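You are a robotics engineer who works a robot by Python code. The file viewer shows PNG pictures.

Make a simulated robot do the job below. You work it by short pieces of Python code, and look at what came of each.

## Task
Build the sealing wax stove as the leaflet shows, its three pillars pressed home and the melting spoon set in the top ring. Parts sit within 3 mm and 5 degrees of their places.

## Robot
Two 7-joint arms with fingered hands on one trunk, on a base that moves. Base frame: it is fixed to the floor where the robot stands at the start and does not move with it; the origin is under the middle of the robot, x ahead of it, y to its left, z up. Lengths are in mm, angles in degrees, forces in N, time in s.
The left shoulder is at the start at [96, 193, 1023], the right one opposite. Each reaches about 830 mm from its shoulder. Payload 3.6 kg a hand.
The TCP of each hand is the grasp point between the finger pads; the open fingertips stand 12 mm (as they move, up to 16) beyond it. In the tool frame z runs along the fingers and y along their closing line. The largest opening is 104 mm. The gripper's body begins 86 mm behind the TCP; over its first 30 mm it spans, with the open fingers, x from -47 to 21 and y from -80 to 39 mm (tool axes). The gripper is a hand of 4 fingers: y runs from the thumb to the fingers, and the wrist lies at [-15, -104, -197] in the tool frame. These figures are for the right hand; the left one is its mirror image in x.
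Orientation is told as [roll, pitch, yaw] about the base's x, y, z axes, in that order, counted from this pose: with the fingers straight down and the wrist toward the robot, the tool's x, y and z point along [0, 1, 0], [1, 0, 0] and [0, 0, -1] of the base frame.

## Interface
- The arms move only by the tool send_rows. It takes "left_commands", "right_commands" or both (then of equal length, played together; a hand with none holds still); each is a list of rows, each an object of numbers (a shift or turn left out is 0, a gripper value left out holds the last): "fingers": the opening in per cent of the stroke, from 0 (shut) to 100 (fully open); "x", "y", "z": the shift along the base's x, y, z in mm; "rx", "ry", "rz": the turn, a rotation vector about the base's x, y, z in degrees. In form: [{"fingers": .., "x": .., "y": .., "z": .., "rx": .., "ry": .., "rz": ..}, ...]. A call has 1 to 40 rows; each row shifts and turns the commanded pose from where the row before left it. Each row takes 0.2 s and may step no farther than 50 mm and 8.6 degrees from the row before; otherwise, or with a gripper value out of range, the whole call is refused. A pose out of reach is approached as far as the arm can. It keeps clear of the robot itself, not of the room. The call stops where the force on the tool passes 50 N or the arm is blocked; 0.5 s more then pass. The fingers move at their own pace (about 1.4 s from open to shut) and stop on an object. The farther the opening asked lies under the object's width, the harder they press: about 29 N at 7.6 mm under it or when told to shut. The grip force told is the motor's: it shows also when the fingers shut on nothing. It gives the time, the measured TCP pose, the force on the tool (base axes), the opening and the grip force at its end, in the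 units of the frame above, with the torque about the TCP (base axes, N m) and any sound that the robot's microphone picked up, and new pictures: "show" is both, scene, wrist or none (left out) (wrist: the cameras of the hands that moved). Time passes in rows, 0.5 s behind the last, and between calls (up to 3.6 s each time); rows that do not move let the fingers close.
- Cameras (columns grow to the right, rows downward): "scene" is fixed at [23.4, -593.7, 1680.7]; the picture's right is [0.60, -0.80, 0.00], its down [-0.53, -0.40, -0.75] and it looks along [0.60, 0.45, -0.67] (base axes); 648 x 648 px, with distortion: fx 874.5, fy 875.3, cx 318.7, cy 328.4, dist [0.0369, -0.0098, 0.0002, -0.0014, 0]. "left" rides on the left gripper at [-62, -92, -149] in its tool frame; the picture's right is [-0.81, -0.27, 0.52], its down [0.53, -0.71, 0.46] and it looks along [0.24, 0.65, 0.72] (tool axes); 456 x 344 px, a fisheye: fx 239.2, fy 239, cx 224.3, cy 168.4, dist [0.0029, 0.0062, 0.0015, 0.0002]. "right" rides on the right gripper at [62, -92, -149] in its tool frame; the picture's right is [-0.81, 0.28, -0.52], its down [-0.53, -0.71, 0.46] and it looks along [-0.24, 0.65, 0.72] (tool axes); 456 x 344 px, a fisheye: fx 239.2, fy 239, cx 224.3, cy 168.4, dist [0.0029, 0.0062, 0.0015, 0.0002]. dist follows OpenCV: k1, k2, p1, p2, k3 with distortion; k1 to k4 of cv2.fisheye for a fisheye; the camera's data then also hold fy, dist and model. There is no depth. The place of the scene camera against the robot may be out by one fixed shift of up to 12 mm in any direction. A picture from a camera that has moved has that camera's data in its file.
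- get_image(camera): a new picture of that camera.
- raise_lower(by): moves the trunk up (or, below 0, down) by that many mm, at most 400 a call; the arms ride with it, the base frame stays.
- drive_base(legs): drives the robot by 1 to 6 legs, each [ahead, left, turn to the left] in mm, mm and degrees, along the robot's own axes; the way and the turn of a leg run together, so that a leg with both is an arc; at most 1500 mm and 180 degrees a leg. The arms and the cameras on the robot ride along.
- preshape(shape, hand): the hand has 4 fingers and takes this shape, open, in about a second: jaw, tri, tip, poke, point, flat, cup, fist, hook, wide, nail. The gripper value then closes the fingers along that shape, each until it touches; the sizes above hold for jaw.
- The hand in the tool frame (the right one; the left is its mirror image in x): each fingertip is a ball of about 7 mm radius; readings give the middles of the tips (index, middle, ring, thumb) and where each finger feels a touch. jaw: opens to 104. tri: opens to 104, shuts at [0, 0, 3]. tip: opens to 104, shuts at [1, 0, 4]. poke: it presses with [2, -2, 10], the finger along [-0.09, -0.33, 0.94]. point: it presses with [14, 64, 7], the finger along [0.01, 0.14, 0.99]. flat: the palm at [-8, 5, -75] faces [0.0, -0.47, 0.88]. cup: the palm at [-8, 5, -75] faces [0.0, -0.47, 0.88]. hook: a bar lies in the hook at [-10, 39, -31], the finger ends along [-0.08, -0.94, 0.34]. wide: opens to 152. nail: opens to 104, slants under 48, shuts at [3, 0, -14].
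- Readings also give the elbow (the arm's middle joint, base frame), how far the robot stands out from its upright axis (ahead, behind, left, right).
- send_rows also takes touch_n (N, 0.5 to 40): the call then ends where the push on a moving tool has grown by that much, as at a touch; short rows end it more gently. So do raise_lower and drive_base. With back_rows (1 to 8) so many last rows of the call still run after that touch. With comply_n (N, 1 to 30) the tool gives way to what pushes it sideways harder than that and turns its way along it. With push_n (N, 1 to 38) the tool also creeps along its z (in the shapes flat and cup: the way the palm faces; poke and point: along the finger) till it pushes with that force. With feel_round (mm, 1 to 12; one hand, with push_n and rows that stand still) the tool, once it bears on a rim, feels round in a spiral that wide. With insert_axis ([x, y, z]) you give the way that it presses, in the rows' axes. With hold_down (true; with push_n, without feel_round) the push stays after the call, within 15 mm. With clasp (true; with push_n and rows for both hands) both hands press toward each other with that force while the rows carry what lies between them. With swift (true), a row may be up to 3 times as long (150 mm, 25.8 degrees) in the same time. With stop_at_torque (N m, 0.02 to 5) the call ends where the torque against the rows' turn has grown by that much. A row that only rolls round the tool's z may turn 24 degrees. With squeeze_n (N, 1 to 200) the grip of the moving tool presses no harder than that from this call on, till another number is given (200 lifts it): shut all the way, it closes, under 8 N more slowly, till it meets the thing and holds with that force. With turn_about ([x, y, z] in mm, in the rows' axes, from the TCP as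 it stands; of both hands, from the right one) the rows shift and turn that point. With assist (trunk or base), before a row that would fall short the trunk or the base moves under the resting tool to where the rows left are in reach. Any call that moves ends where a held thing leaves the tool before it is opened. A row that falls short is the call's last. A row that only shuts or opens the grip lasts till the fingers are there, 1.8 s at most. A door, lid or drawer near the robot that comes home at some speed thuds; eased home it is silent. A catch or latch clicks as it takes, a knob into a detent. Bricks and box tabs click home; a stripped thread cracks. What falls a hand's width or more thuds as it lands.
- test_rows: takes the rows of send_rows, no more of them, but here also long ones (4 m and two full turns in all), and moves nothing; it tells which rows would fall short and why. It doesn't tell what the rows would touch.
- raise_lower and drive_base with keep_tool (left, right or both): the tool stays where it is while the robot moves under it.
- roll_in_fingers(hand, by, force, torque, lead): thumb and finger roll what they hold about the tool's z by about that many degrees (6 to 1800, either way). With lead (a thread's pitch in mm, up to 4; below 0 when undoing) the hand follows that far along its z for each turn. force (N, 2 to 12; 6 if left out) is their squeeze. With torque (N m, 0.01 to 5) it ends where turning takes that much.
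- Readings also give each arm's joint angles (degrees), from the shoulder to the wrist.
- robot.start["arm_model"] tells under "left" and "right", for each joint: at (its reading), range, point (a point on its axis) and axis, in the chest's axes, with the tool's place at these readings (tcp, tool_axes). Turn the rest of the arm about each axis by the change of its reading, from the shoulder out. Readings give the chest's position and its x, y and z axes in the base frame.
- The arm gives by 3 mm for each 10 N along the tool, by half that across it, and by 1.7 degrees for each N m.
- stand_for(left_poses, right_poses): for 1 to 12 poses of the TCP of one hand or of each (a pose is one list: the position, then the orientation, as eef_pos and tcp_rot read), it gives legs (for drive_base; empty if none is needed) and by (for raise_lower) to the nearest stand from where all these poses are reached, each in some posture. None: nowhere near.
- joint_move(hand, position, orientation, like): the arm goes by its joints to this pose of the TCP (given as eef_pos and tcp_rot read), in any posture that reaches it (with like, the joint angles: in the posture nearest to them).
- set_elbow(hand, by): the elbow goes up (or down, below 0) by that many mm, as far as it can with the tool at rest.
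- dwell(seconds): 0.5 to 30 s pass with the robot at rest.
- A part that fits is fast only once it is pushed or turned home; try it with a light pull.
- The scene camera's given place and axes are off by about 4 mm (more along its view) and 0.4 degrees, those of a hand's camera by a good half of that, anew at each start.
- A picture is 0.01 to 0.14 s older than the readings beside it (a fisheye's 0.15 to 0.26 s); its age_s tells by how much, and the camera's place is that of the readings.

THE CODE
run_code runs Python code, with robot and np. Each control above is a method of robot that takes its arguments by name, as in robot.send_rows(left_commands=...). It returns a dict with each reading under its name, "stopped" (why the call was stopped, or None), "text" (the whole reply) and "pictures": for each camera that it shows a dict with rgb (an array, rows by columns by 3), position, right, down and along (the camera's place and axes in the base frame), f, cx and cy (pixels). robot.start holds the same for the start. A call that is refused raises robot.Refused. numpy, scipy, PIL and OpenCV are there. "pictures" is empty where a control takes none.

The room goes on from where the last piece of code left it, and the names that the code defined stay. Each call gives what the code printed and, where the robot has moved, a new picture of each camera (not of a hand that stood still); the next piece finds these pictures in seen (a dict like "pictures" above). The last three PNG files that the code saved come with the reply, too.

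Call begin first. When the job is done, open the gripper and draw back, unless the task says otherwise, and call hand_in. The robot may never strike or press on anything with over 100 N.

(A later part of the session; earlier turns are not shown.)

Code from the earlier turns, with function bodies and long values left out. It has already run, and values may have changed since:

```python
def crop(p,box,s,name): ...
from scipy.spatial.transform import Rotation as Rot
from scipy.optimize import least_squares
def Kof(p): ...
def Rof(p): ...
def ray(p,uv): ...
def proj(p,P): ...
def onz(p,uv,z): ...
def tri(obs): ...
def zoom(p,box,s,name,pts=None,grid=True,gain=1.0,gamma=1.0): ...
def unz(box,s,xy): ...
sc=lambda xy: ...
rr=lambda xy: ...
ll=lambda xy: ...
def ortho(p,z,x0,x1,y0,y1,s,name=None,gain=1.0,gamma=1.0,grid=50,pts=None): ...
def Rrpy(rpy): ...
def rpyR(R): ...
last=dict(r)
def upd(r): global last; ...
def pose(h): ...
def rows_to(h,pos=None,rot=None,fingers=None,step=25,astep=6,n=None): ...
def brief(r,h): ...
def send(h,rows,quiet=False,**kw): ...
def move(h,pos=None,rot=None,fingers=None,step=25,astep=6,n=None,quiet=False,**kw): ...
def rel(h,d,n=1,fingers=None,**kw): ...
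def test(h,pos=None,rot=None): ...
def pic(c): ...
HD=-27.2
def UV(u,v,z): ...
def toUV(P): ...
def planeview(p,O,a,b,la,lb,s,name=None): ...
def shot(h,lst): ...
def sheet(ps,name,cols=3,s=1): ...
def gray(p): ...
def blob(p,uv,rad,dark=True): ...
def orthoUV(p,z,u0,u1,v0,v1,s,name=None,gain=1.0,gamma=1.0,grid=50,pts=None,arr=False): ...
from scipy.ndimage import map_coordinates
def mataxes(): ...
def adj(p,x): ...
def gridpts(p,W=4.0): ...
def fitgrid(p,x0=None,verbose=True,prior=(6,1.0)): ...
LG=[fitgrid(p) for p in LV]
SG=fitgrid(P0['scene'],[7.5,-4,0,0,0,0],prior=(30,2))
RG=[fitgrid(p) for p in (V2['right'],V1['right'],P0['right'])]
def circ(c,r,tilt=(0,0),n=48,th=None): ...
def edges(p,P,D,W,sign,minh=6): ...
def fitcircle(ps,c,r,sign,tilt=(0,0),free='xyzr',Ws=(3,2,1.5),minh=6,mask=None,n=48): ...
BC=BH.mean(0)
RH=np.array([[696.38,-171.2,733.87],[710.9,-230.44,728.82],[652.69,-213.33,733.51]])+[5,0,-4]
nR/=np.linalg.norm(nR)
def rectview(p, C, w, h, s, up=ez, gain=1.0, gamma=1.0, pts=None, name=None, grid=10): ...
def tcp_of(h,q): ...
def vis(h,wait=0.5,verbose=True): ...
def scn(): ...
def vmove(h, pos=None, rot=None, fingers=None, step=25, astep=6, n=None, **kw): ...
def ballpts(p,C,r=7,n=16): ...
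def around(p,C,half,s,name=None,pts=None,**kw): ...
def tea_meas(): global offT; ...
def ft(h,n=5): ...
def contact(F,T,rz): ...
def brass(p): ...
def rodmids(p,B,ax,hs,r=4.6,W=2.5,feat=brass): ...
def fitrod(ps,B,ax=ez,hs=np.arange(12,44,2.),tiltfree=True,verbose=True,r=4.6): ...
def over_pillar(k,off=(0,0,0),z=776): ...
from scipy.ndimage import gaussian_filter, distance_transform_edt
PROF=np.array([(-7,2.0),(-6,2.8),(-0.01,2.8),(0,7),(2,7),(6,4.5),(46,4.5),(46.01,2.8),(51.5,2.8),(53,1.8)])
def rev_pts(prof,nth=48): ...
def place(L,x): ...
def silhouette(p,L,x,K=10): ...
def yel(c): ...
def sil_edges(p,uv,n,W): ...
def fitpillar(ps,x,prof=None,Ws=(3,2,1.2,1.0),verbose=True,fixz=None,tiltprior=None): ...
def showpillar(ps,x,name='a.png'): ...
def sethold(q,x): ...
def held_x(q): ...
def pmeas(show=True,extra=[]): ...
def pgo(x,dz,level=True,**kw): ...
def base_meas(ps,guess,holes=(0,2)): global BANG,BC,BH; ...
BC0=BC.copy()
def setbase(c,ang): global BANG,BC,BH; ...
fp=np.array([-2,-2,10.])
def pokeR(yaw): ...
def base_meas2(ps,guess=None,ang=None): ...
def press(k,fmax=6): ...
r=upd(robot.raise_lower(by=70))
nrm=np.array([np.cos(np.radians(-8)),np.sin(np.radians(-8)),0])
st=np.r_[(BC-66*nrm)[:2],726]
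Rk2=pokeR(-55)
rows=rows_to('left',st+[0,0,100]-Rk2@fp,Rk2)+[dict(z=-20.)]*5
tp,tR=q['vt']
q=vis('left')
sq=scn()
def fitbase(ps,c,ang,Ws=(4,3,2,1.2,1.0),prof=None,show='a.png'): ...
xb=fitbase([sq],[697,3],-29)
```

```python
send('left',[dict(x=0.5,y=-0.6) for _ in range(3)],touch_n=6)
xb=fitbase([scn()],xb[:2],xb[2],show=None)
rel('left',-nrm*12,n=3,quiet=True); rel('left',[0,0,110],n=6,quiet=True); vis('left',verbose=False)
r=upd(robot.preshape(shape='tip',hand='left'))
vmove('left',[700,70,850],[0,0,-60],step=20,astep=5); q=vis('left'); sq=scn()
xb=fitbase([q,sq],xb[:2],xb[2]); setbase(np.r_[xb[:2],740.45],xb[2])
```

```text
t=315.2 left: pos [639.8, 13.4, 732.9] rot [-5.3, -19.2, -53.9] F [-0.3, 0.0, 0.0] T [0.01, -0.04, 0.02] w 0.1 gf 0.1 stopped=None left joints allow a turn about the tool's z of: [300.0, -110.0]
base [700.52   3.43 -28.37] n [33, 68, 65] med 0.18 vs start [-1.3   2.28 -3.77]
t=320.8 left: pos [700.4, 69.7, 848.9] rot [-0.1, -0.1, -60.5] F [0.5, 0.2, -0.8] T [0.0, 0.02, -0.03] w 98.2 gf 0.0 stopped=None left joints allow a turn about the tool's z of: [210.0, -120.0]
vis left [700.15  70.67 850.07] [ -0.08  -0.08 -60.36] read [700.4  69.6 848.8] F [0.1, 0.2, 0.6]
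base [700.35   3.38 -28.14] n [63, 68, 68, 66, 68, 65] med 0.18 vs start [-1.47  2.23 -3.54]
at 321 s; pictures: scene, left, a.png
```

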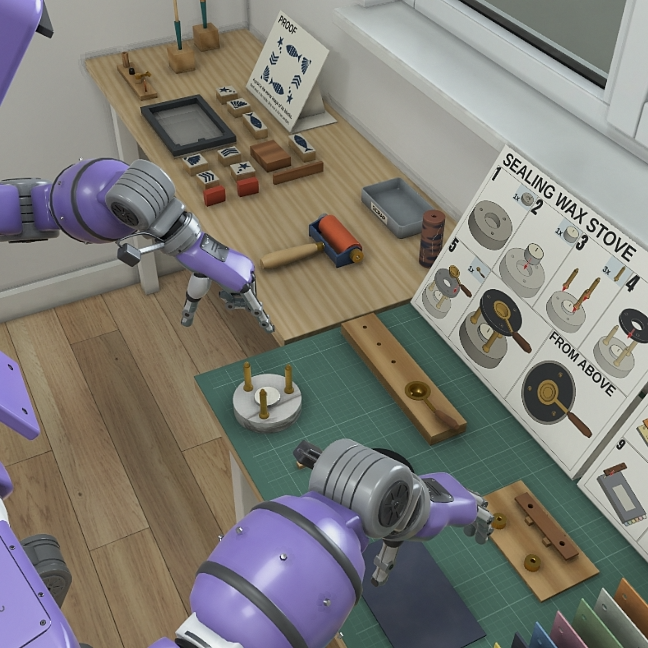

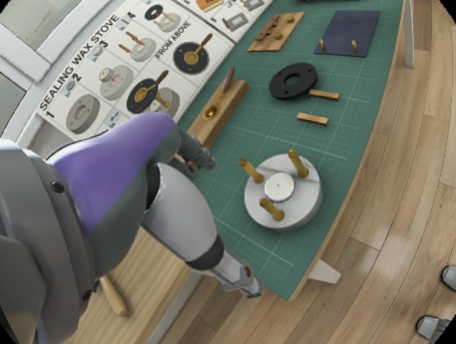

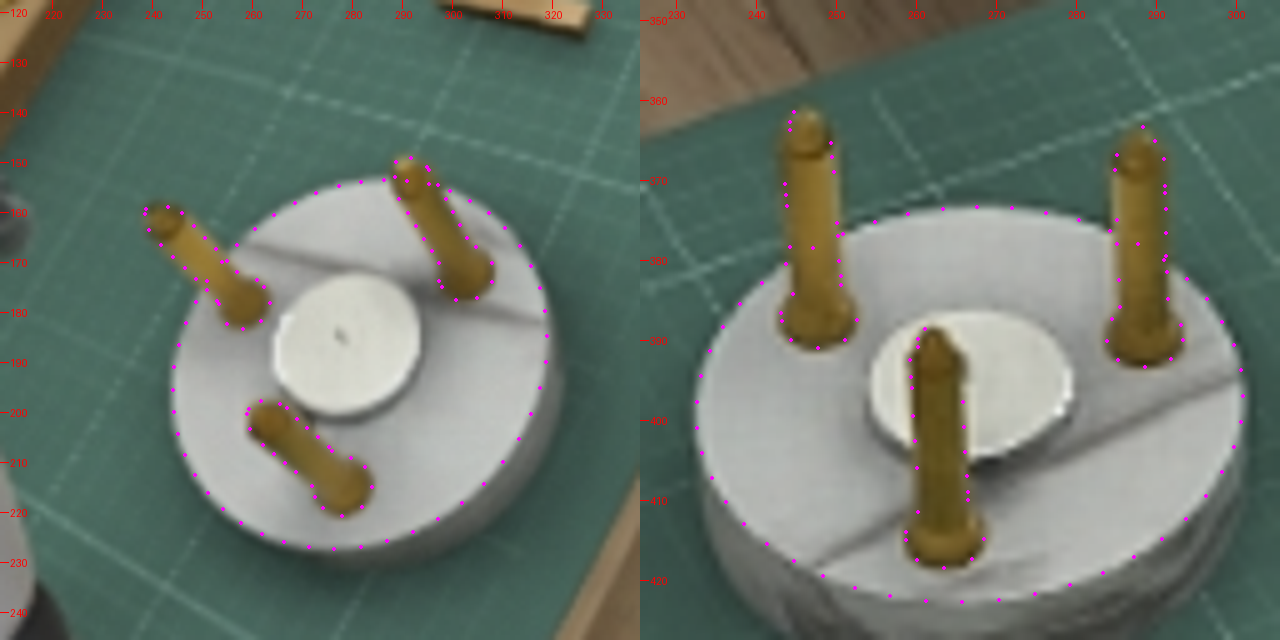

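```python
RC=RH.mean(0); rt=(np.degrees(-nR[1]),np.degrees(nR[0]))
xo=fitcircle([LG[0],LG[1],LG[2],SG,RG[0],RG[1]],RC,47,1,tilt=rt,free='r',minh=4,mask=lambda p,P,D:(D@(p['position']-RC))<0)
xi=fitcircle([LG[0],LG[1],LG[2],SG,RG[0],RG[1]],RC,15.5,-1,tilt=rt,free='r',minh=2,mask=lambda p,P,D:(D@(p['position']-RC))>0)
xi2=fitcircle([LG[0],LG[1],LG[2],SG,RG[0],RG[1]],RC,15.5,0,tilt=rt,free='r',minh=2,mask=lambda p,P,D:(D@(p['position']-RC))>0)
xu=fitcircle([LG[0],LG[1],LG[2],SG],RC-8*nR,xo[3],1,tilt=rt,free='z',minh=4,mask=lambda p,P,D:(D@(p['position']-RC))>100)
r=upd(robot.preshape(shape='tri',hand='left'))
vmove('left',[740,-20,850],[0,0,-50],step=20,fingers=90); q=vis('left'); sq=scn()
print(last['left_fingertips'],last['left_grip_width'])
tp,tR=q['vt']
W_=last['left_grip_width']/2+7
TW=tp+np.array([[-8.9,W_,3.7],[8.9,W_,4.2],[0,-W_,2.3]])@tR.T
around(sq,tp+[0,0,20],60,10,'a.png',pts=ballpts(sq,TW))
test('left',np.r_[RC[:2],850],[0,0,-120])
```

```text
circle [ 689.5  -205.3   730.62   45.62    3.65    3.62] n 135 med 0.12
circle [ 689.5  -205.3   730.62   16.6     3.65    3.62] n 102 med 0.2
circle [ 689.5  -205.3   730.62   16.58    3.65    3.62] n 126 med 0.2
circle [ 688.99 -204.79  721.91   45.62    3.65    3.62] n 72 med 0.13
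t=323.6 left: pos [739.7, -23.6, 849.6] rot [0.3, 0.1, -49.9] F [-0.1, 0.0, -0.6] T [0.05, -0.01, 0.01] w 95.7 gf 0.0 stopped=None left joints allow a turn about the tool's z of: [190.0, -140.0]
vis left [739.43 -22.66 849.13] [  0.14  -0.09 -50.02] read [739.6 -24.7 849.1] F [0.3, 0.0, 0.7]
[[-9.1, 54.9, 3.8], [8.5, 53.7, 3.9], [24.6, -7.0, -54.9], [0.0, -55.0, 2.3]] 95.7
every row is in reach
left fingertips at the last pose, as now bent (base frame): [[655.0, -248.0, 847.0], [671.0, -256.0, 846.0], [716.0, -211.0, 906.0], [718.0, -157.0, 848.0]]
at 324 s; pictures: scene, left, a.png
```

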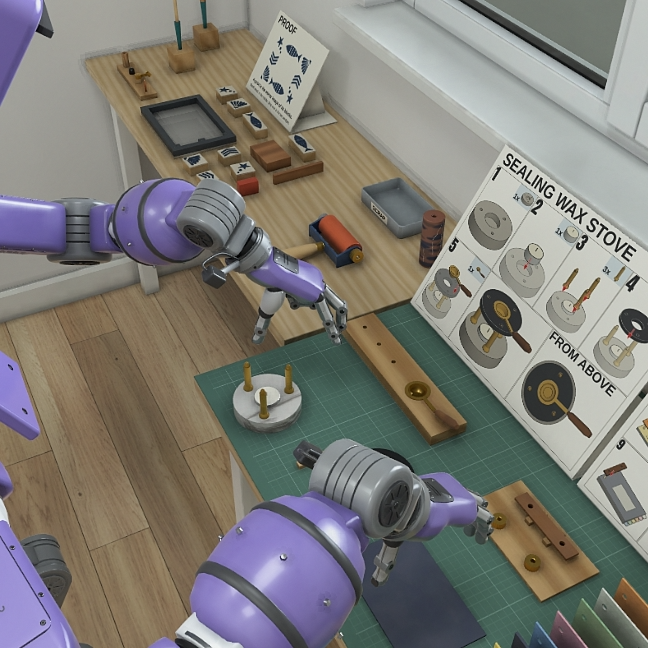

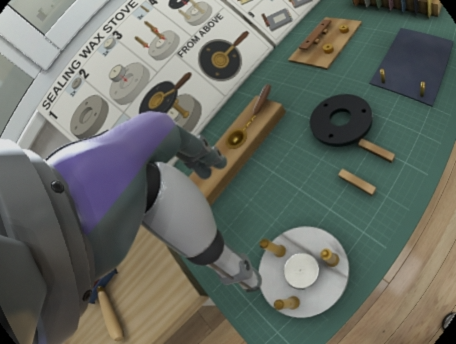

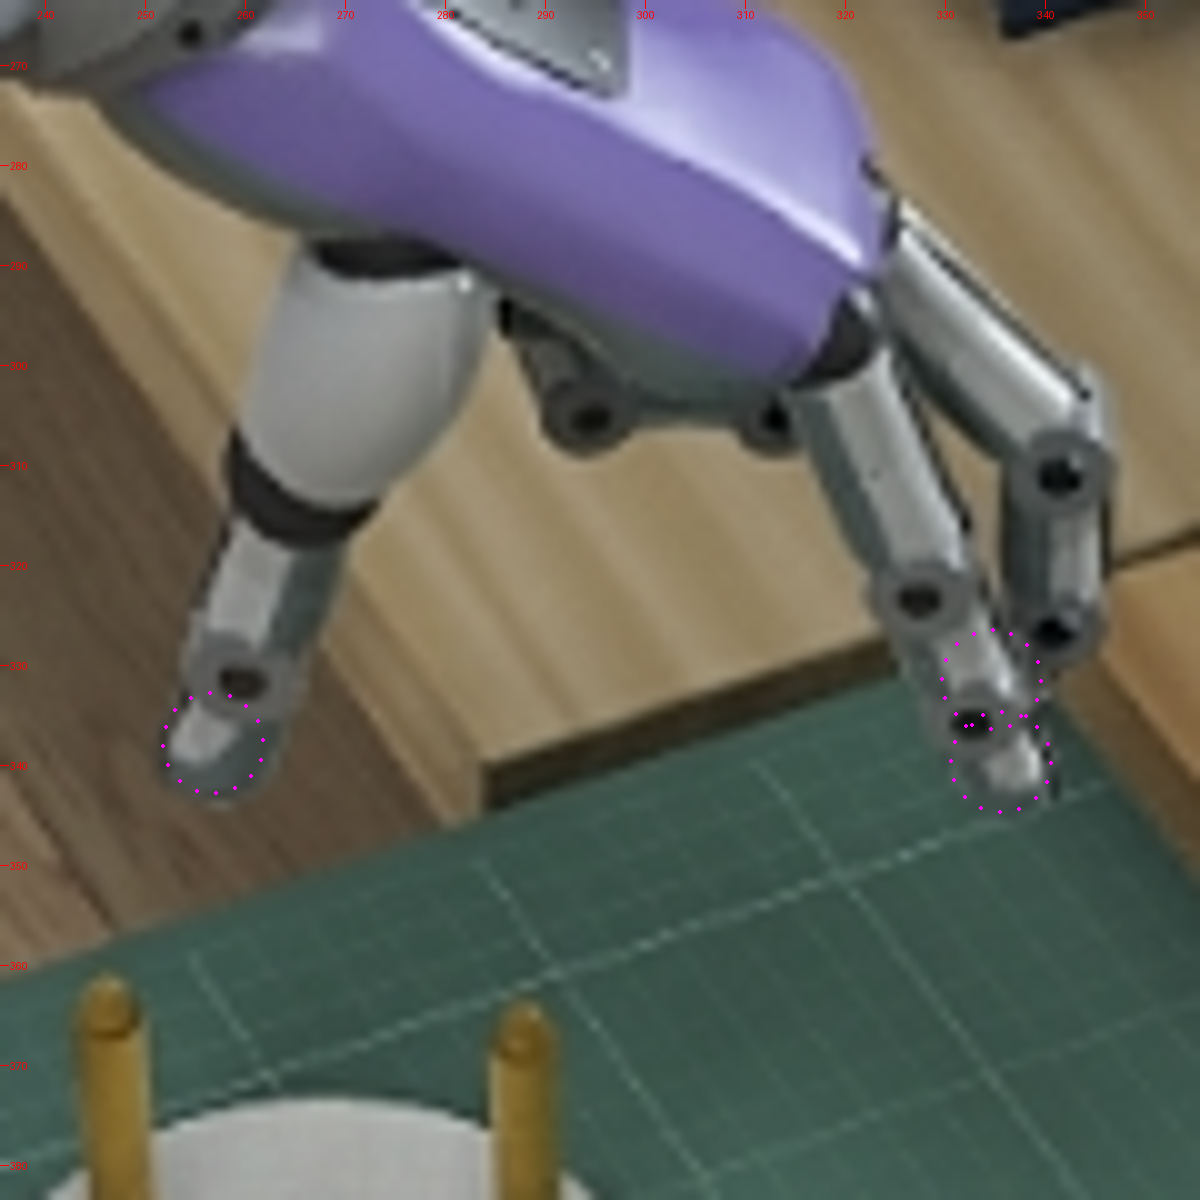

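```python
YR=-122
Rr=Rrpy([0,0,YR])
g=np.r_[RC[:2],0]-Rr@np.array([0,0.4,0])-np.r_[nR[:2]*1.5,0]
rows=rows_to('left',g+[0,0,830],Rr)+[dict(z=-20.)]*5
print(robot.test_rows(left_commands=rows)['text'])
vmove('left',g+[0,0,830],Rr,fingers=100,step=15,astep=5,touch_n=5); vis('left')
vmove('left',g+[0,0,755],Rr,step=10,touch_n=3); q=vis('left'); sq=scn()
print(last['left_fingertips'],last['left_joint angles'],g)
sheet([around(sq,RC,64,5),around(q,RC,80,4)],'a.png',cols=2)
```

```text
every row is in reach
left fingertips at the last pose, as now bent (base frame): [[655.0, -246.0, 726.0], [670.0, -254.0, 726.0], [716.0, -211.0, 785.0], [720.0, -157.0, 727.0]]
t=332.1 left: pos [691.6, -204.0, 830.3] rot [0.0, 0.2, -122.0] F [-0.6, 0.5, 0.5] T [0.01, -0.04, -0.01] w 98.0 gf 0.0 stopped=None left joints allow a turn about the tool's z of: [10.0, -130.0]
vis left [ 692.9  -200.41  829.48] [   0.      0.   -121.89] read [ 691.6 -204.1  830. ] F [-0.1, 0.0, 0.3]
t=336.0 left: pos [685.9, -210.0, 756.4] rot [0.0, 0.2, -121.9] F [0.0, -0.1, 0.5] T [-0.01, 0.01, -0.01] w 98.0 gf 0.0 stopped=None left joints allow a turn about the tool's z of: [0.0, -120.0]
vis left [ 687.84 -206.21  757.18] [  -0.02   -0.11 -121.89] read [ 685.8 -210.   756.6] F [-1.1, -0.2, -0.2]
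[[-9.9, 56.9, 4.4], [8.9, 58.7, 3.7], [24.6, -7.0, -54.9], [0.6, -59.8, 1.9]] [105.0, -13.7, -74.5, 24.9, 98.4, -64.1, -66.7] [ 689.62 -204.87    0.  ]
at 337 s; pictures: scene, left, a.png
```

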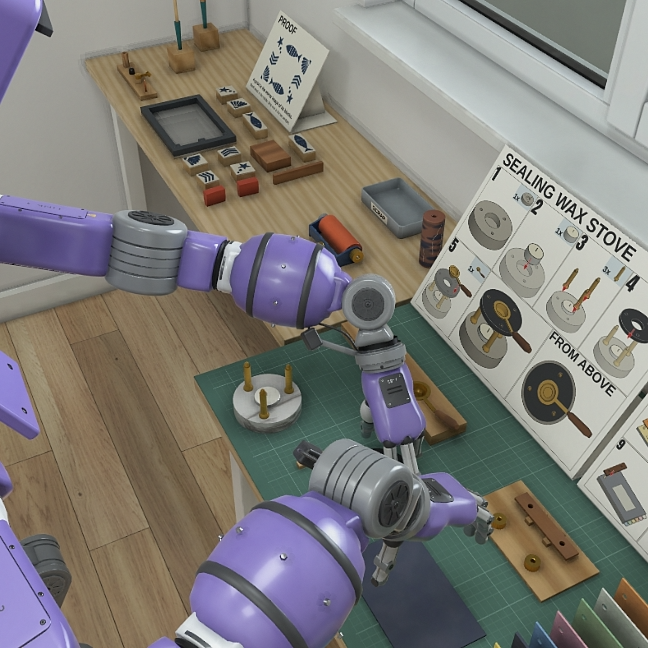

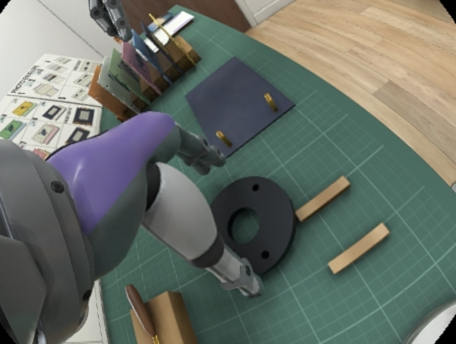

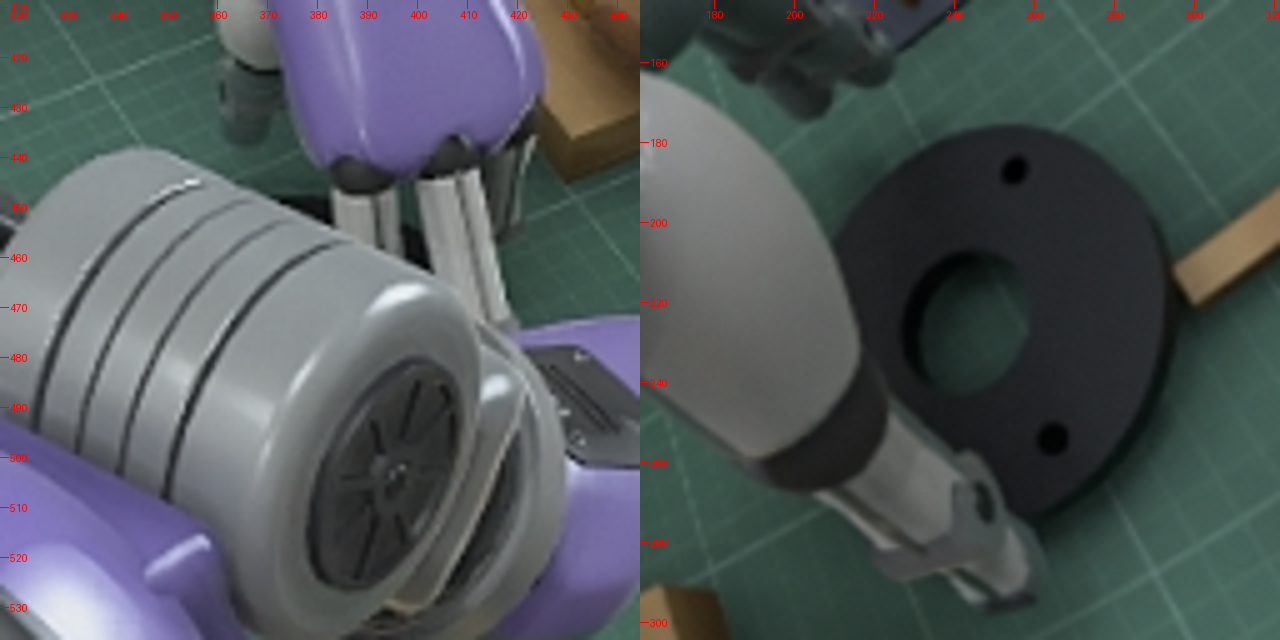

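```python
test('right',UV(540,-170,905),[0,0,HD+5])
move('right',UV(540,-170,905),[0,0,HD+5],step=20,touch_n=5)
rel('left',[0,0,15],n=2,quiet=True)
r=upd(robot.raise_lower(by=-60,keep_tool='both')); brief(r,'left'); print(r['left_joint angles'],r['right_eef_pos'])
vis('left')
vmove('left',g+[0,0,750],Rr,step=8,touch_n=3); q=vis('left'); sq=scn()
tp,tR=q['vt']
TW=tp+np.array([[-8.9,57.5,3.7],[9.3,58.7,4.0],[0,-59.5,2.0]])@tR.T
sheet([around(sq,RC,53,6,pts=ballpts(sq,TW)),around(q,tp,80,4,pts=ballpts(q,TW))],'a.png',cols=2)
```

```text
right hand would fall short: row 5, 6 (row 5: joint 7 at its end (1 is at the shoulder); short by 8.0 mm and 0.0 degrees; another posture of the arm reaches the last pose; with assist the robot looks for a place from which the rows are in reach)
right fingertips at the last pose, as now bent (base frame): [[458.0, -416.0, 903.0], [453.0, -432.0, 902.0], [447.0, -448.0, 906.0], [348.0, -378.0, 904.0]]
t=342.1 right: pos [420.6, -393.3, 901.5] rot [-0.3, 0.3, -22.0] F [-0.2, -0.8, -0.7] T [-0.03, -0.01, -0.01] w 103.5 gf 0.1 stopped=None right hand out of reach, approached as far as the arm can: row 8 (row 8: joint 7 at its end (1 is at the shoulder); short by 19.0 mm and 0.0 degrees) | right joints allow a turn about the tool's z of: [90.0, 0.0]
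t=344.4 left: pos [689.1, -210.0, 772.6] rot [0.1, 0.3, -121.9] F [-0.4, -0.6, -0.3] T [-0.01, 0.0, 0.03] w 98.0 gf 0.0 stopped=None right hand out of reach, approached as far as the arm can: row 1
[111.7, -7.3, -79.6, 39.2, 102.3, -64.5, -56.4] [420.0, -392.3, 902.2]
vis left [ 689.49 -206.27  772.1 ] [   0.     -0.01 -121.89] read [ 689.  -210.   772.2] F [-0.4, 0.3, 0.2]
t=346.2 left: pos [689.0, -207.3, 751.7] rot [0.0, 0.3, -121.9] F [-0.1, 0.2, 0.0] T [0.01, 0.03, 0.01] w 98.0 gf 0.0 stopped=None left joints allow a turn about the tool's z of: [0.0, -130.0]
vis left [ 690.27 -204.27  751.82] [  -0.04   -0.06 -121.89] read [ 689.  -207.5  752.1] F [-0.1, -0.3, -1.0]
at 347 s; pictures: scene, right, left, a.png
```

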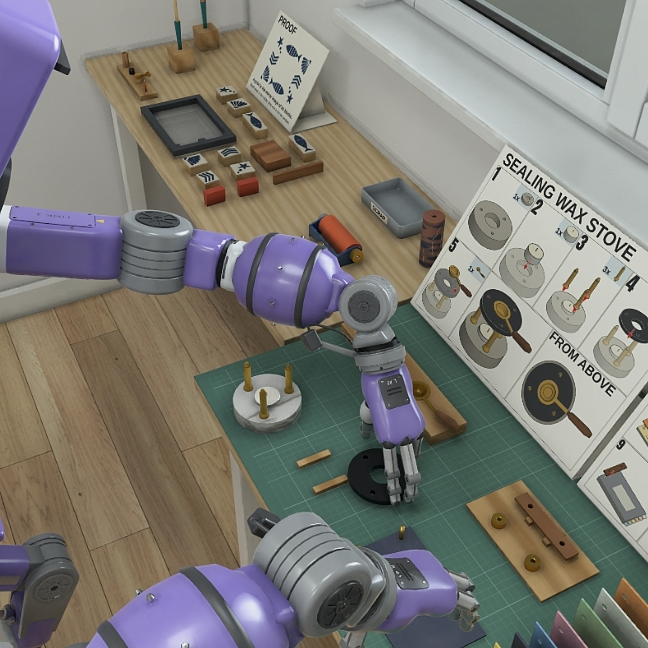

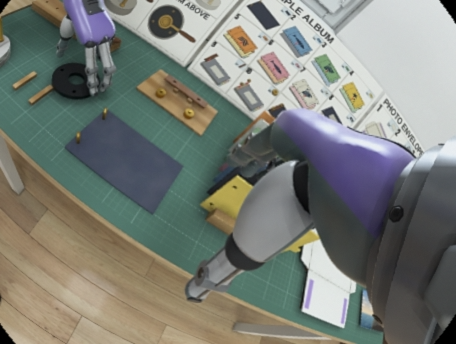

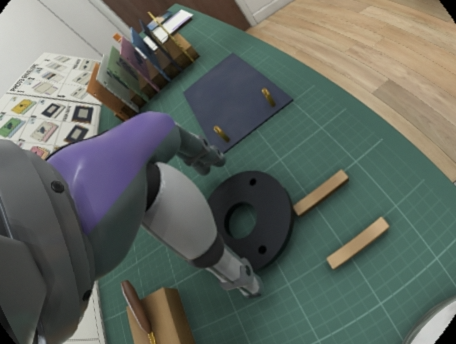

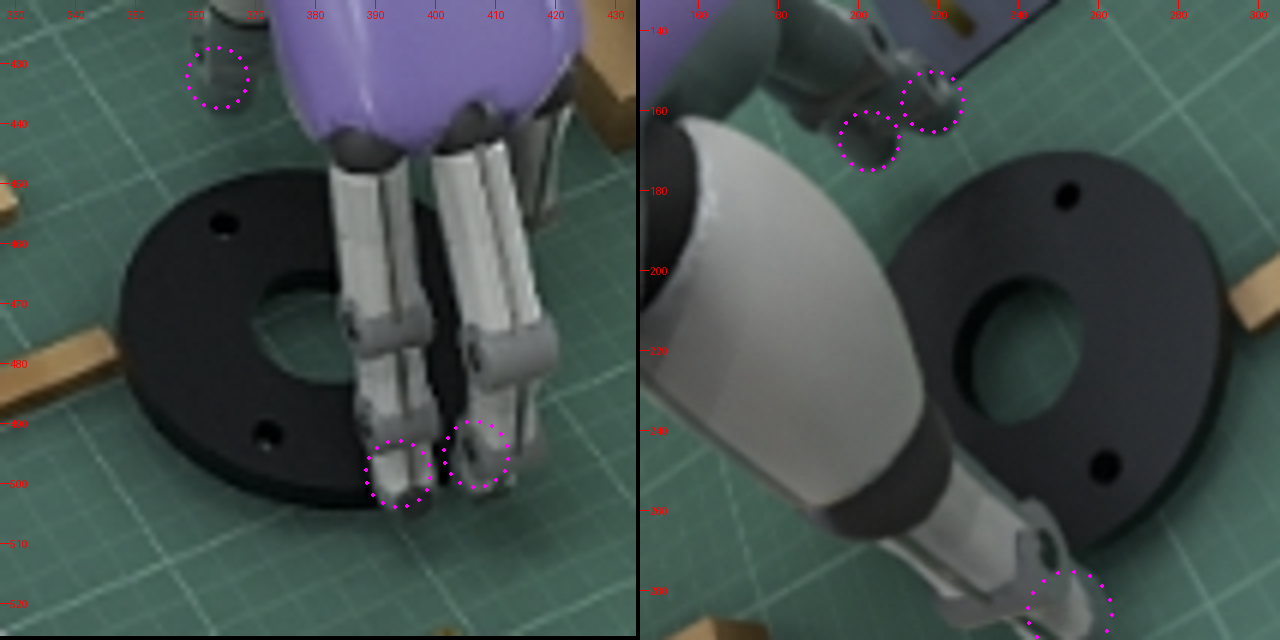

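```python
vmove('left',g+[0,0,737],None,step=4,touch_n=2.5); q=vis('left')
e=g-q['vt'][0]
if np.linalg.norm(e[:2])>1: rel('left',[e[0],e[1],0],touch_n=2.5); q=vis('left')
r=send('left',[dict(z=-1.0) for _ in range(10)],touch_n=2.5); q=vis('left'); sq=scn(); tp=q['vt'][0]
print(last['left_fingertips'],last['left_mean force'])
sheet([around(sq,RC,53,6),around(q,tp,80,4)],'a.png',cols=2)
```

```text
t=347.9 left: pos [687.1, -210.2, 734.1] rot [0.0, 0.2, -121.9] F [0.1, -0.2, -0.2] T [0.01, 0.02, 0.04] w 98.0 gf 0.1 stopped=None left joints allow a turn about the tool's z of: [0.0, -120.0]
vis left [ 688.15 -205.95  735.18] [  -0.     -0.02 -121.89] read [ 687.3 -210.1  734.4] F [0.2, -0.8, 0.3]
t=349.1 left: pos [688.6, -208.0, 734.4] rot [0.0, 0.3, -121.9] F [0.4, 0.4, 0.2] T [0.02, 0.02, 0.02] w 98.0 gf 0.1 stopped=None left joints allow a turn about the tool's z of: [0.0, -120.0]
vis left [ 689.6  -204.97  735.27] [  -0.02   -0.04 -121.89] read [ 688.6 -208.   734.4] F [0.5, 0.4, -0.3]
t=351.4 left: pos [687.4, -207.0, 731.9] rot [0.1, 0.1, -121.9] F [0.6, 0.2, 1.2] T [-0.08, 0.03, -0.01] w 98.1 gf 0.0 stopped=stopped in row 6 (left hand): the force on the tool changed by as much as was asked; the commanded pose now lies on the row's line, as far along as the tool got left joints allow a turn about the tool's z of: [0.0, -120.0] | stopped in row 6 (left hand): the force on the tool changed by as much as was asked; the commanded pose now lies on the row's line, as far along as the tool got | left_touch: [-, [12.5, 62.9, 10.4], -, -]
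vis left [ 689.4  -204.85  732.61] [   0.01   -0.2  -121.98] read [ 687.3 -207.1  732.3] F [-0.6, -0.6, 0.8]
[[-9.9, 56.9, 4.4], [8.5, 59.7, 3.8], [24.6, -7.0, -54.9], [0.6, -59.8, 1.9]] [-0.01, 0.32, 1.37]
at 352 s; pictures: scene, left, a.png
```

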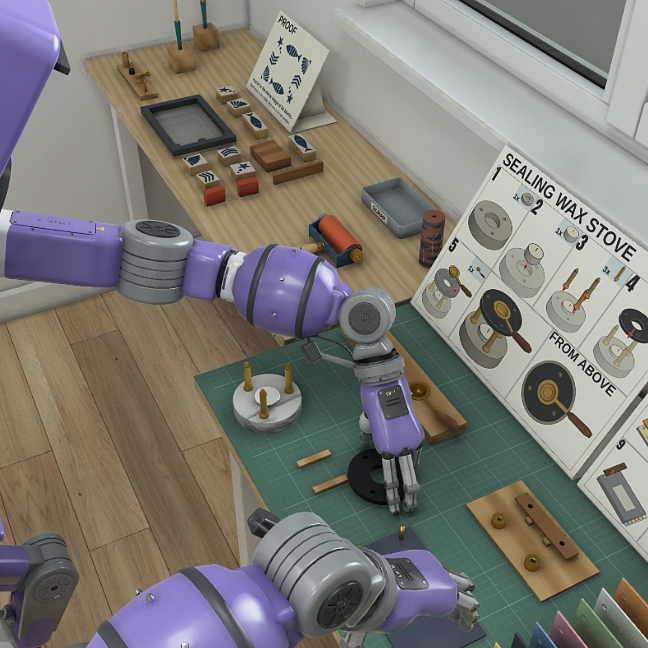

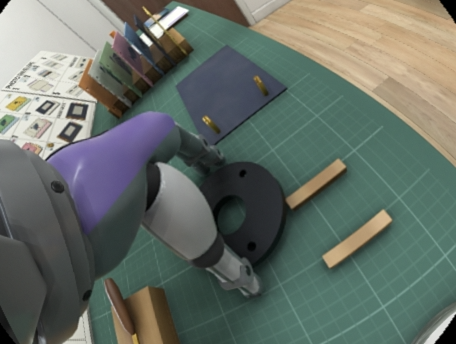

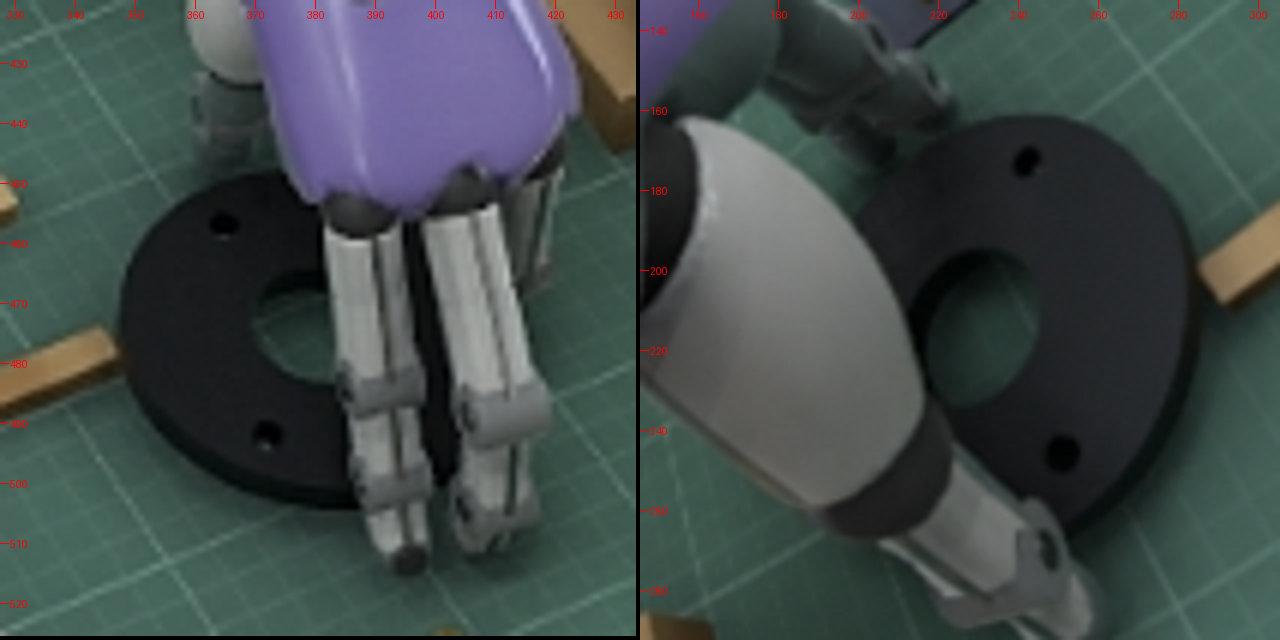

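```python
d=Rr@np.array([-0.6,-1.0,0]); rel('left',[d[0],d[1],0.3]); q=vis('left')
if q['vt'][0][2]>733.4: send('left',[dict(z=-0.4)]*4,touch_n=1.5); q=vis('left')
r=send('left',[dict(fingers=70)],squeeze_n=12); print(r['left_fingertips'])
F,T=ft('left',2); print(F,T,last['left_grip_width'],last['left_gripper_force'],[l for l in last['text'].split('\n') if 'touch' in l],last['left_fingertips'])
q=vis('left'); sq=scn(); tp=q['vt'][0]
sheet([around(sq,RC,53,6),around(q,tp,80,4)],'a.png',cols=2)
```

```text
t=352.1 left: pos [687.5, -207.0, 732.2] rot [0.1, 0.1, -122.0] F [0.0, 0.0, 2.5] T [-0.08, 0.04, -0.04] w 98.4 gf 0.0 stopped=None left joints allow a turn about the tool's z of: [0.0, -120.0] | left_touch: [-, [11.8, 63.5, 11.6], -, -]
vis left [ 690.16 -204.35  732.07] [   0.01   -0.24 -121.96] read [ 687.9 -206.5  731.8] F [0.2, -0.1, 2.0]
t=353.7 left: pos [690.2, -206.6, 730.9] rot [0.0, 0.2, -121.8] F [1.0, 0.8, 2.8] T [-0.08, 0.01, 0.01] w 88.9 gf 11.9 stopped=None left joints allow a turn about the tool's z of: [0.0, -120.0] | left_mean force: [0.2, 0.02, 1.79] | left_touch: [[-7.8, 47.8, 1.0], [9.0, 47.8, 5.1], -, [-0.6, -41.8, 2.4]]
[[-9.6, 53.8, 4.2], [9.7, 52.3, 4.0], [25.6, -6.7, -60.7], [-0.4, -48.4, 4.5]]
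[0.84 0.73 2.48] [-0.07  0.04  0.03] 89.0 11.7 ['left_touch: [[-8.5, 48.2, 1.8], [9.2, 48.6, 5.0], -, [-1.7, -42.6, 1.9]]'] [[-9.0, 52.7, 4.7], [8.8, 50.9, 3.9], [24.8, -3.8, -65.2], [-0.4, -48.4, 4.5]]
vis left [ 690.15 -203.25  732.56] [  -0.02   -0.09 -121.84] read [ 689.7 -207.   731. ] F [1.2, 0.7, 2.0]
at 355 s; pictures: scene, left, a.png
```

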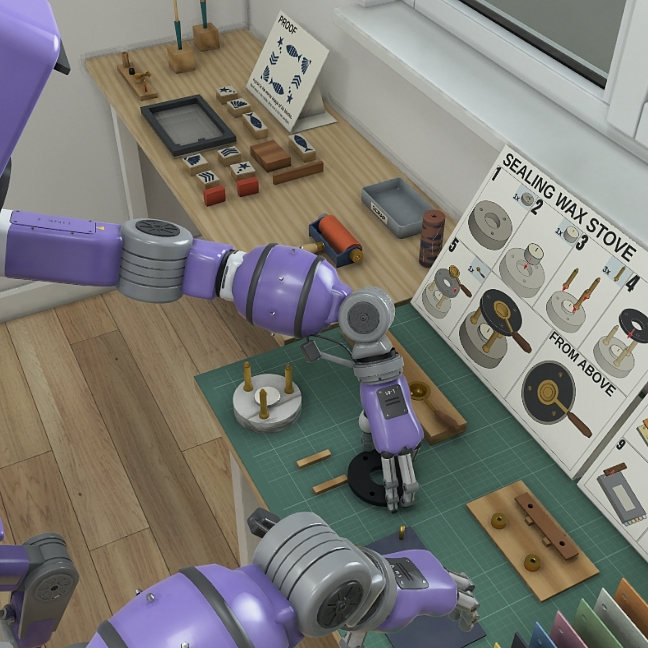

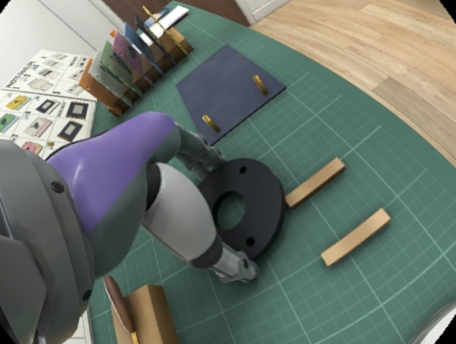

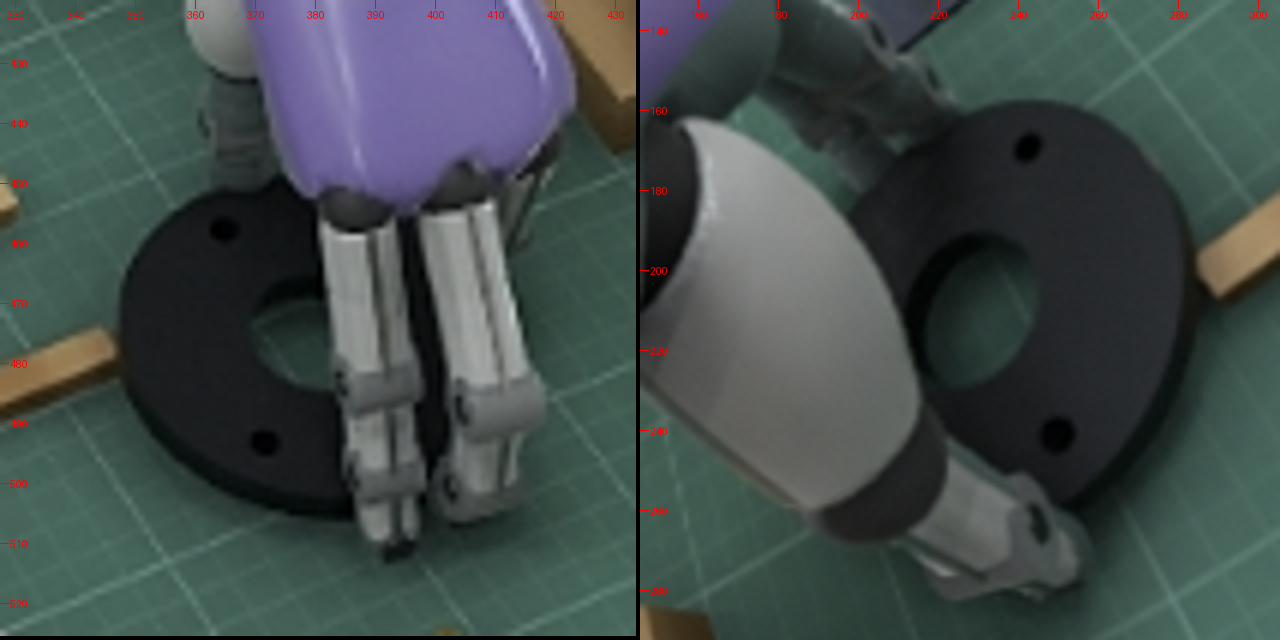

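```python
r=send('left',[dict(z=1.5) for _ in range(6)])
hist=[]
for i in range(3):
    q=vis('left',wait=2,verbose=False); hist.append(q)
    print(last['left_mean force'],last['left_ft_torque'],last['left_grip_width'],last['left_gripper_force'],[l for l in last['text'].split('\n') if 'touch' in l], blob(q,(242,169),3.3),blob(q,(250,241),3.8))
sq=scn(); tp=q['vt'][0]
sheet([around(sq,RC,53,6),around(q,tp,80,4)],'a.png',cols=2)
```

```text
t=356.8 left: pos [689.7, -206.3, 741.0] rot [0.0, 0.3, -121.8] F [0.8, 0.5, -0.3] T [0.01, 0.01, -0.02] w 89.0 gf 11.7 stopped=None left joints allow a turn about the tool's z of: [0.0, -130.0] | left_touch: [[-8.8, 48.0, 1.4], [7.9, 46.9, 4.8], -, [0.5, -43.3, 1.4]]
[0.11, -0.08, -1.23] [0.02, 0.03, 0.01] 88.7 12.3 ['left_touch: [[-8.7, 47.2, 1.5], [8.0, 48.0, 4.0], -, [-1.6, -42.3, 1.8]]'] [243.28 170.31] [250.52 241.5 ]
[-0.05, -0.01, -1.01] [0.01, 0.01, -0.01] 88.7 11.9 ['left_touch: [[-8.7, 47.9, 1.9], [7.9, 46.1, 4.4], -, [1.5, -42.7, 0.8]]'] [243.69 171.21] [249.76 242.99]
[0.01, 0.15, -1.06] [-0.02, -0.05, -0.02] 89.8 11.8 ['left_touch: [[-9.6, 47.1, 2.0], [7.8, 46.6, 3.9], -, [0.2, -43.2, 2.1]]'] [244.32 171.2 ] [251.03 242.18]
at 363 s; pictures: scene, left, a.png
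```

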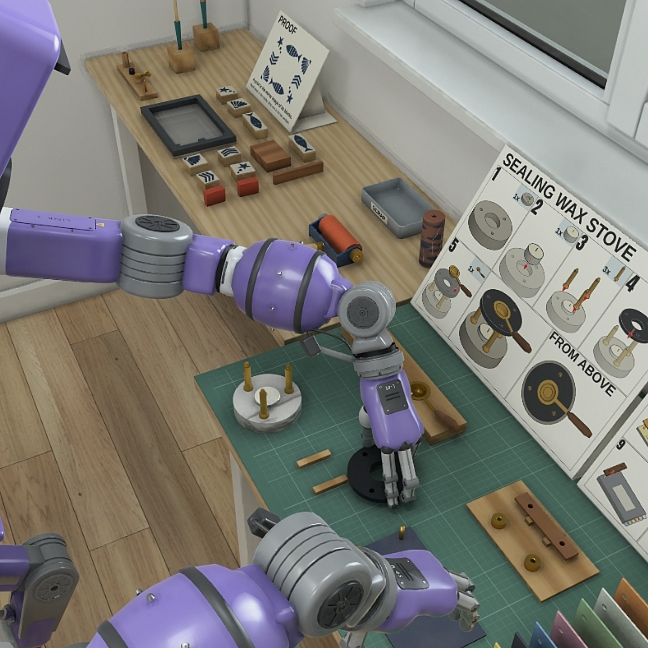

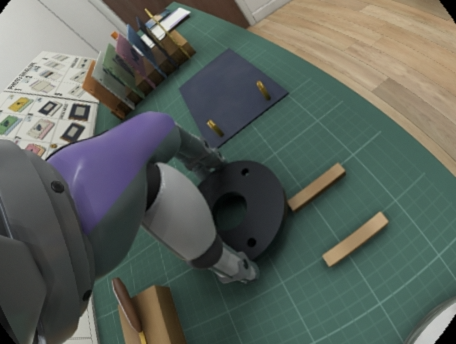

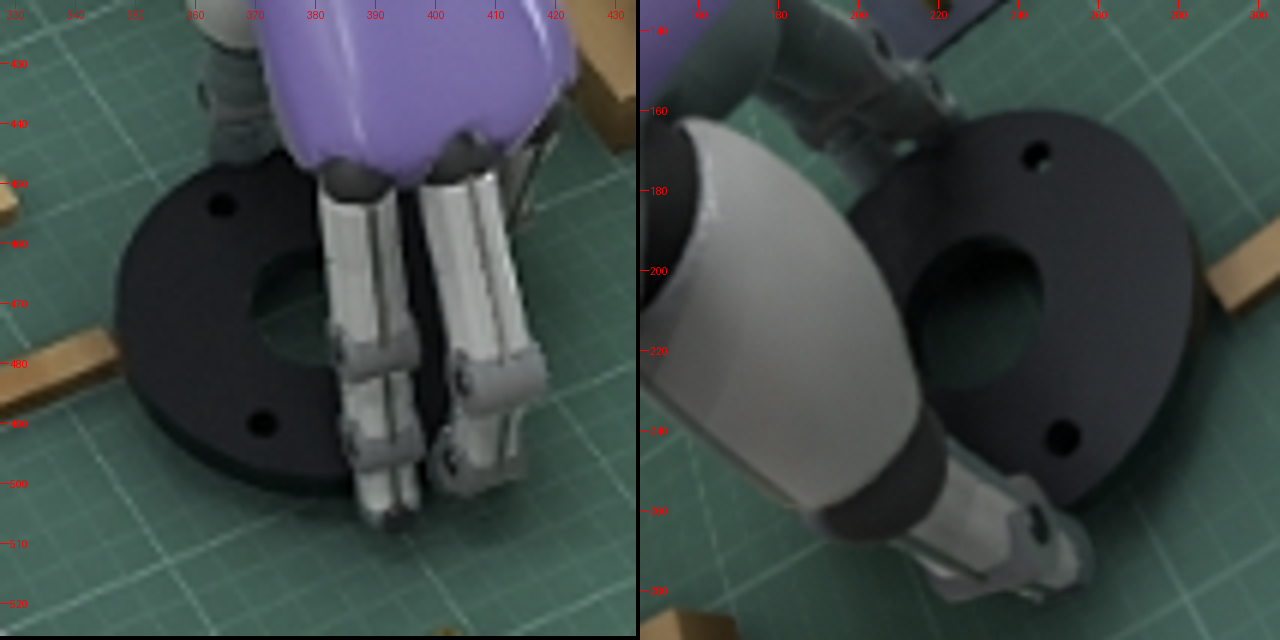

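```python
RO,RI,RT=45.8,16.3,8.0
def ringR(x): return Rot.from_rotvec([x[3],x[4],0],degrees=True)*Rot.from_euler('z',x[5],degrees=True)
def rplace(l,x): return ringR(x).apply(l)+x[:3]
def ring_feats(p,x):
    # local points, local outward dirs, polarity (+1: brighter outward)
    cam=ringR(x).inv().apply(p['position']-x[:3]); F=[]
    th=np.arange(90)*2*np.pi/90; D=np.stack([np.cos(th),np.sin(th),0*th],1)
    for d in D:
        f=d@(cam-RO*d)
        if f<-10: F.append((RO*d,d,1,'o'))
        elif f>10: F.append((RO*d-[0,0,RT],d,1,'o')); F.append((RO*d,d,-1,'t'))
    for d in D[::2]:
        f=d@(cam-RI*d)
        if f>40: F.append((RI*d,-d,1,'i'))
        elif f<-40: F.append((RI*d,-d,-1,'t'))
    for a in(0,120,240):
        c=35*np.array([np.cos(np.radians(a)),np.sin(np.radians(a)),0])
        for d in D[::6]: F.append((c+3.1*d,d,1,'h'))
    return F
def fitring(ps,x,Ws=(4,2.5,1.5,1.2),verbose=True,show=None):
    x=np.array(x,float)
    for W in Ws:
        O=[]
        for p in ps:
            F=ring_feats(p,x); l=np.array([f[0] for f in F]); d=np.array([f[1] for f in F]); sg=np.array([f[2] for f in F]); ty=np.array([f[3] for f in F])
            uv=proj(p,rplace(l,x)); t=proj(p,rplace(l+np.cross([0,0,1.],d)*0.1,x))-uv; n=np.stack([t[:,1],-t[:,0]],1); n/=np.linalg.norm(n,axis=1)[:,None]
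            n*=np.sign(((proj(p,rplace(l+0.1*d,x))-uv)*n).sum(1))[:,None]
            g=gaussian_filter(gray(p),0.5); ns=np.arange(-W-2,W+2.01,0.1)
            Q=uv[:,None]+ns[None,:,None]*n[:,None]
            v=map_coordinates(g,Q.reshape(-1,2).T[::-1],order=3,mode='nearest').reshape(Q.shape[:2])
            gr=np.gradient(v,axis=1)*10*sg[:,None]; gr[:,np.abs(ns)>W]=-99
            i=gr.argmax(1); a=np.arange(len(l)); vi=v[a,i-16]; vo=v[a,np.minimum(i+16,len(ns)-1)]
            dark=np.where((ty=='o')|(ty=='i'),vi<58,np.maximum(vi,vo)<62)
            ok=(np.abs(ns[i])<W-0.05)&dark&(gr.max(1)>np.where(ty=='o',7,2.5))
            ok&=~((ty=='h')&(vi>32))
            if 'occ' in p: ok&=~p['occ'](uv)
            O.append((p,l[ok],(uv+ns[i][:,None]*n)[ok],n[ok],ty[ok]))
        def res(y):
            r=[]
            for k,(p,l,e,n,ty) in enumerate(O):
                r.append((((proj(p,rplace(l,y))-e)*n).sum(1)+y[6]*(ty=='o')+y[7]*(ty=='h'))*np.where(ty=='o',1,0.7))
            return np.r_[np.concatenate(r),y[6]*3,y[7]*0.5]
        s=least_squares(res,np.r_[x,0,0],loss='cauchy',f_scale=0.3); x=s.x[:6]
    if verbose: print('ring',x,'infl',s.x[6:],'n',[{str(k):int((o[4]==k).sum()) for k in 'oith'} for o in O],'med',np.round(np.median(np.abs(s.fun)),2))
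    if show: sheet([around(p,x[:3],80 if p['model']=='fisheye' else 45,4 if p['model']=='fisheye' else 640/90,pts=proj(p,rplace(l,x)),gamma=0.6) for p,l,e,n,ty in O],show,cols=len(O))
    return x
xr0=fitring([RG[0],SG,LG[1]],np.r_[RC,rt,73.4])
xr=fitring([q,sq],np.r_[RC+[-1,-1,8],rt,73],show='a.png')
for h in hist:
    y=fitring([h],xr,Ws=(2,1.5),verbose=False); print(proj(h,y[:3]),y)
```

```text
ring [ 689.3  -205.25  730.31    3.59    3.45   73.42] infl [0.05 0.12] n [{'o': 83, 'i': 15, 't': 39, 'h': 38}, {'o': 88, 'i': 22, 't': 57, 'h': 45}, {'o': 86, 'i': 13, 't': 54, 'h': 45}] med 0.07
ring [ 687.47 -205.13  738.35    1.37   -1.57   72.9 ] infl [0.06 0.22] n [{'o': 27, 'i': 5, 't': 33, 'h': 30}, {'o': 44, 'i': 9, 't': 29, 'h': 30}] med 0.08
[227.5  209.68] [ 687.45 -204.99  739.52    2.65    0.69   73.14]
[227.18 210.53] [ 688.15 -204.72  739.59    2.56    0.24   72.44]
[227.91 210.23] [ 687.65 -204.54  739.26    1.7    -1.44   73.18]
at 363 s; pictures: a.png
```

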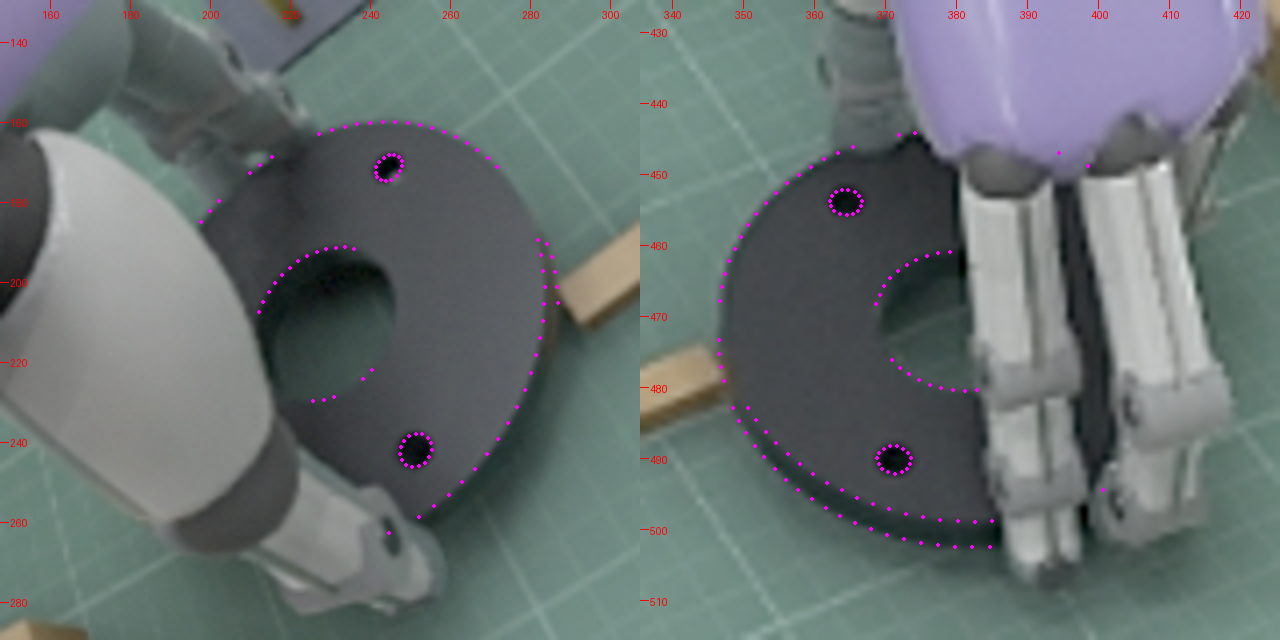

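```python
for i in range(5):
    q=vis('left',wait=3,verbose=False); sq=scn()
    xr=fitring([q,sq],xr,Ws=(3,2,1.2),verbose=False,show='a.png' if i==4 else None)
    print(last['time'],xr,last['left_mean force'],last['left_grip_width'],last['left_gripper_force'],[l for l in last['text'].split('\n') if 'touch' in l])
```

```text
365.8 [ 687.48 -205.14  738.33    1.41   -1.61   72.89] [0.01, -0.09, -1.07] 89.8 12.4 ['left_touch: [[-9.2, 47.0, 1.5], [7.4, 46.2, 4.0], -, [-0.5, -42.5, 2.0]]']
368.8 [ 687.46 -205.13  738.31    1.39   -1.54   72.87] [0.05, 0.0, -1.2] 89.8 12.1 ['left_touch: [[-9.7, 46.8, 1.9], [8.0, 45.9, 4.1], -, [0.4, -42.6, 2.2]]']
371.8 [ 687.64 -204.85  738.47    2.01   -0.62   72.97] [-0.03, 0.12, -1.09] 88.9 11.8 ['left_touch: [[-8.6, 47.0, 2.1], [8.4, 45.8, 4.7], -, [-0.4, -42.7, 1.6]]']
374.8 [ 687.72 -205.04  738.2     2.91    0.24   72.92] [-0.08, 0.03, -1.04] 90.5 12.1 ['left_touch: [[-8.7, 47.9, 2.4], [8.4, 46.1, 4.1], -, [0.2, -43.1, 2.0]]']
377.8 [ 687.74 -205.    738.2     2.88    0.21   72.9 ] [0.07, -0.08, -1.16] 90.5 11.9 ['left_touch: [[-8.9, 46.5, 2.3], [7.7, 46.2, 4.4], -, [-0.4, -42.7, 2.9]]']
at 378 s; pictures: scene, a.png
```

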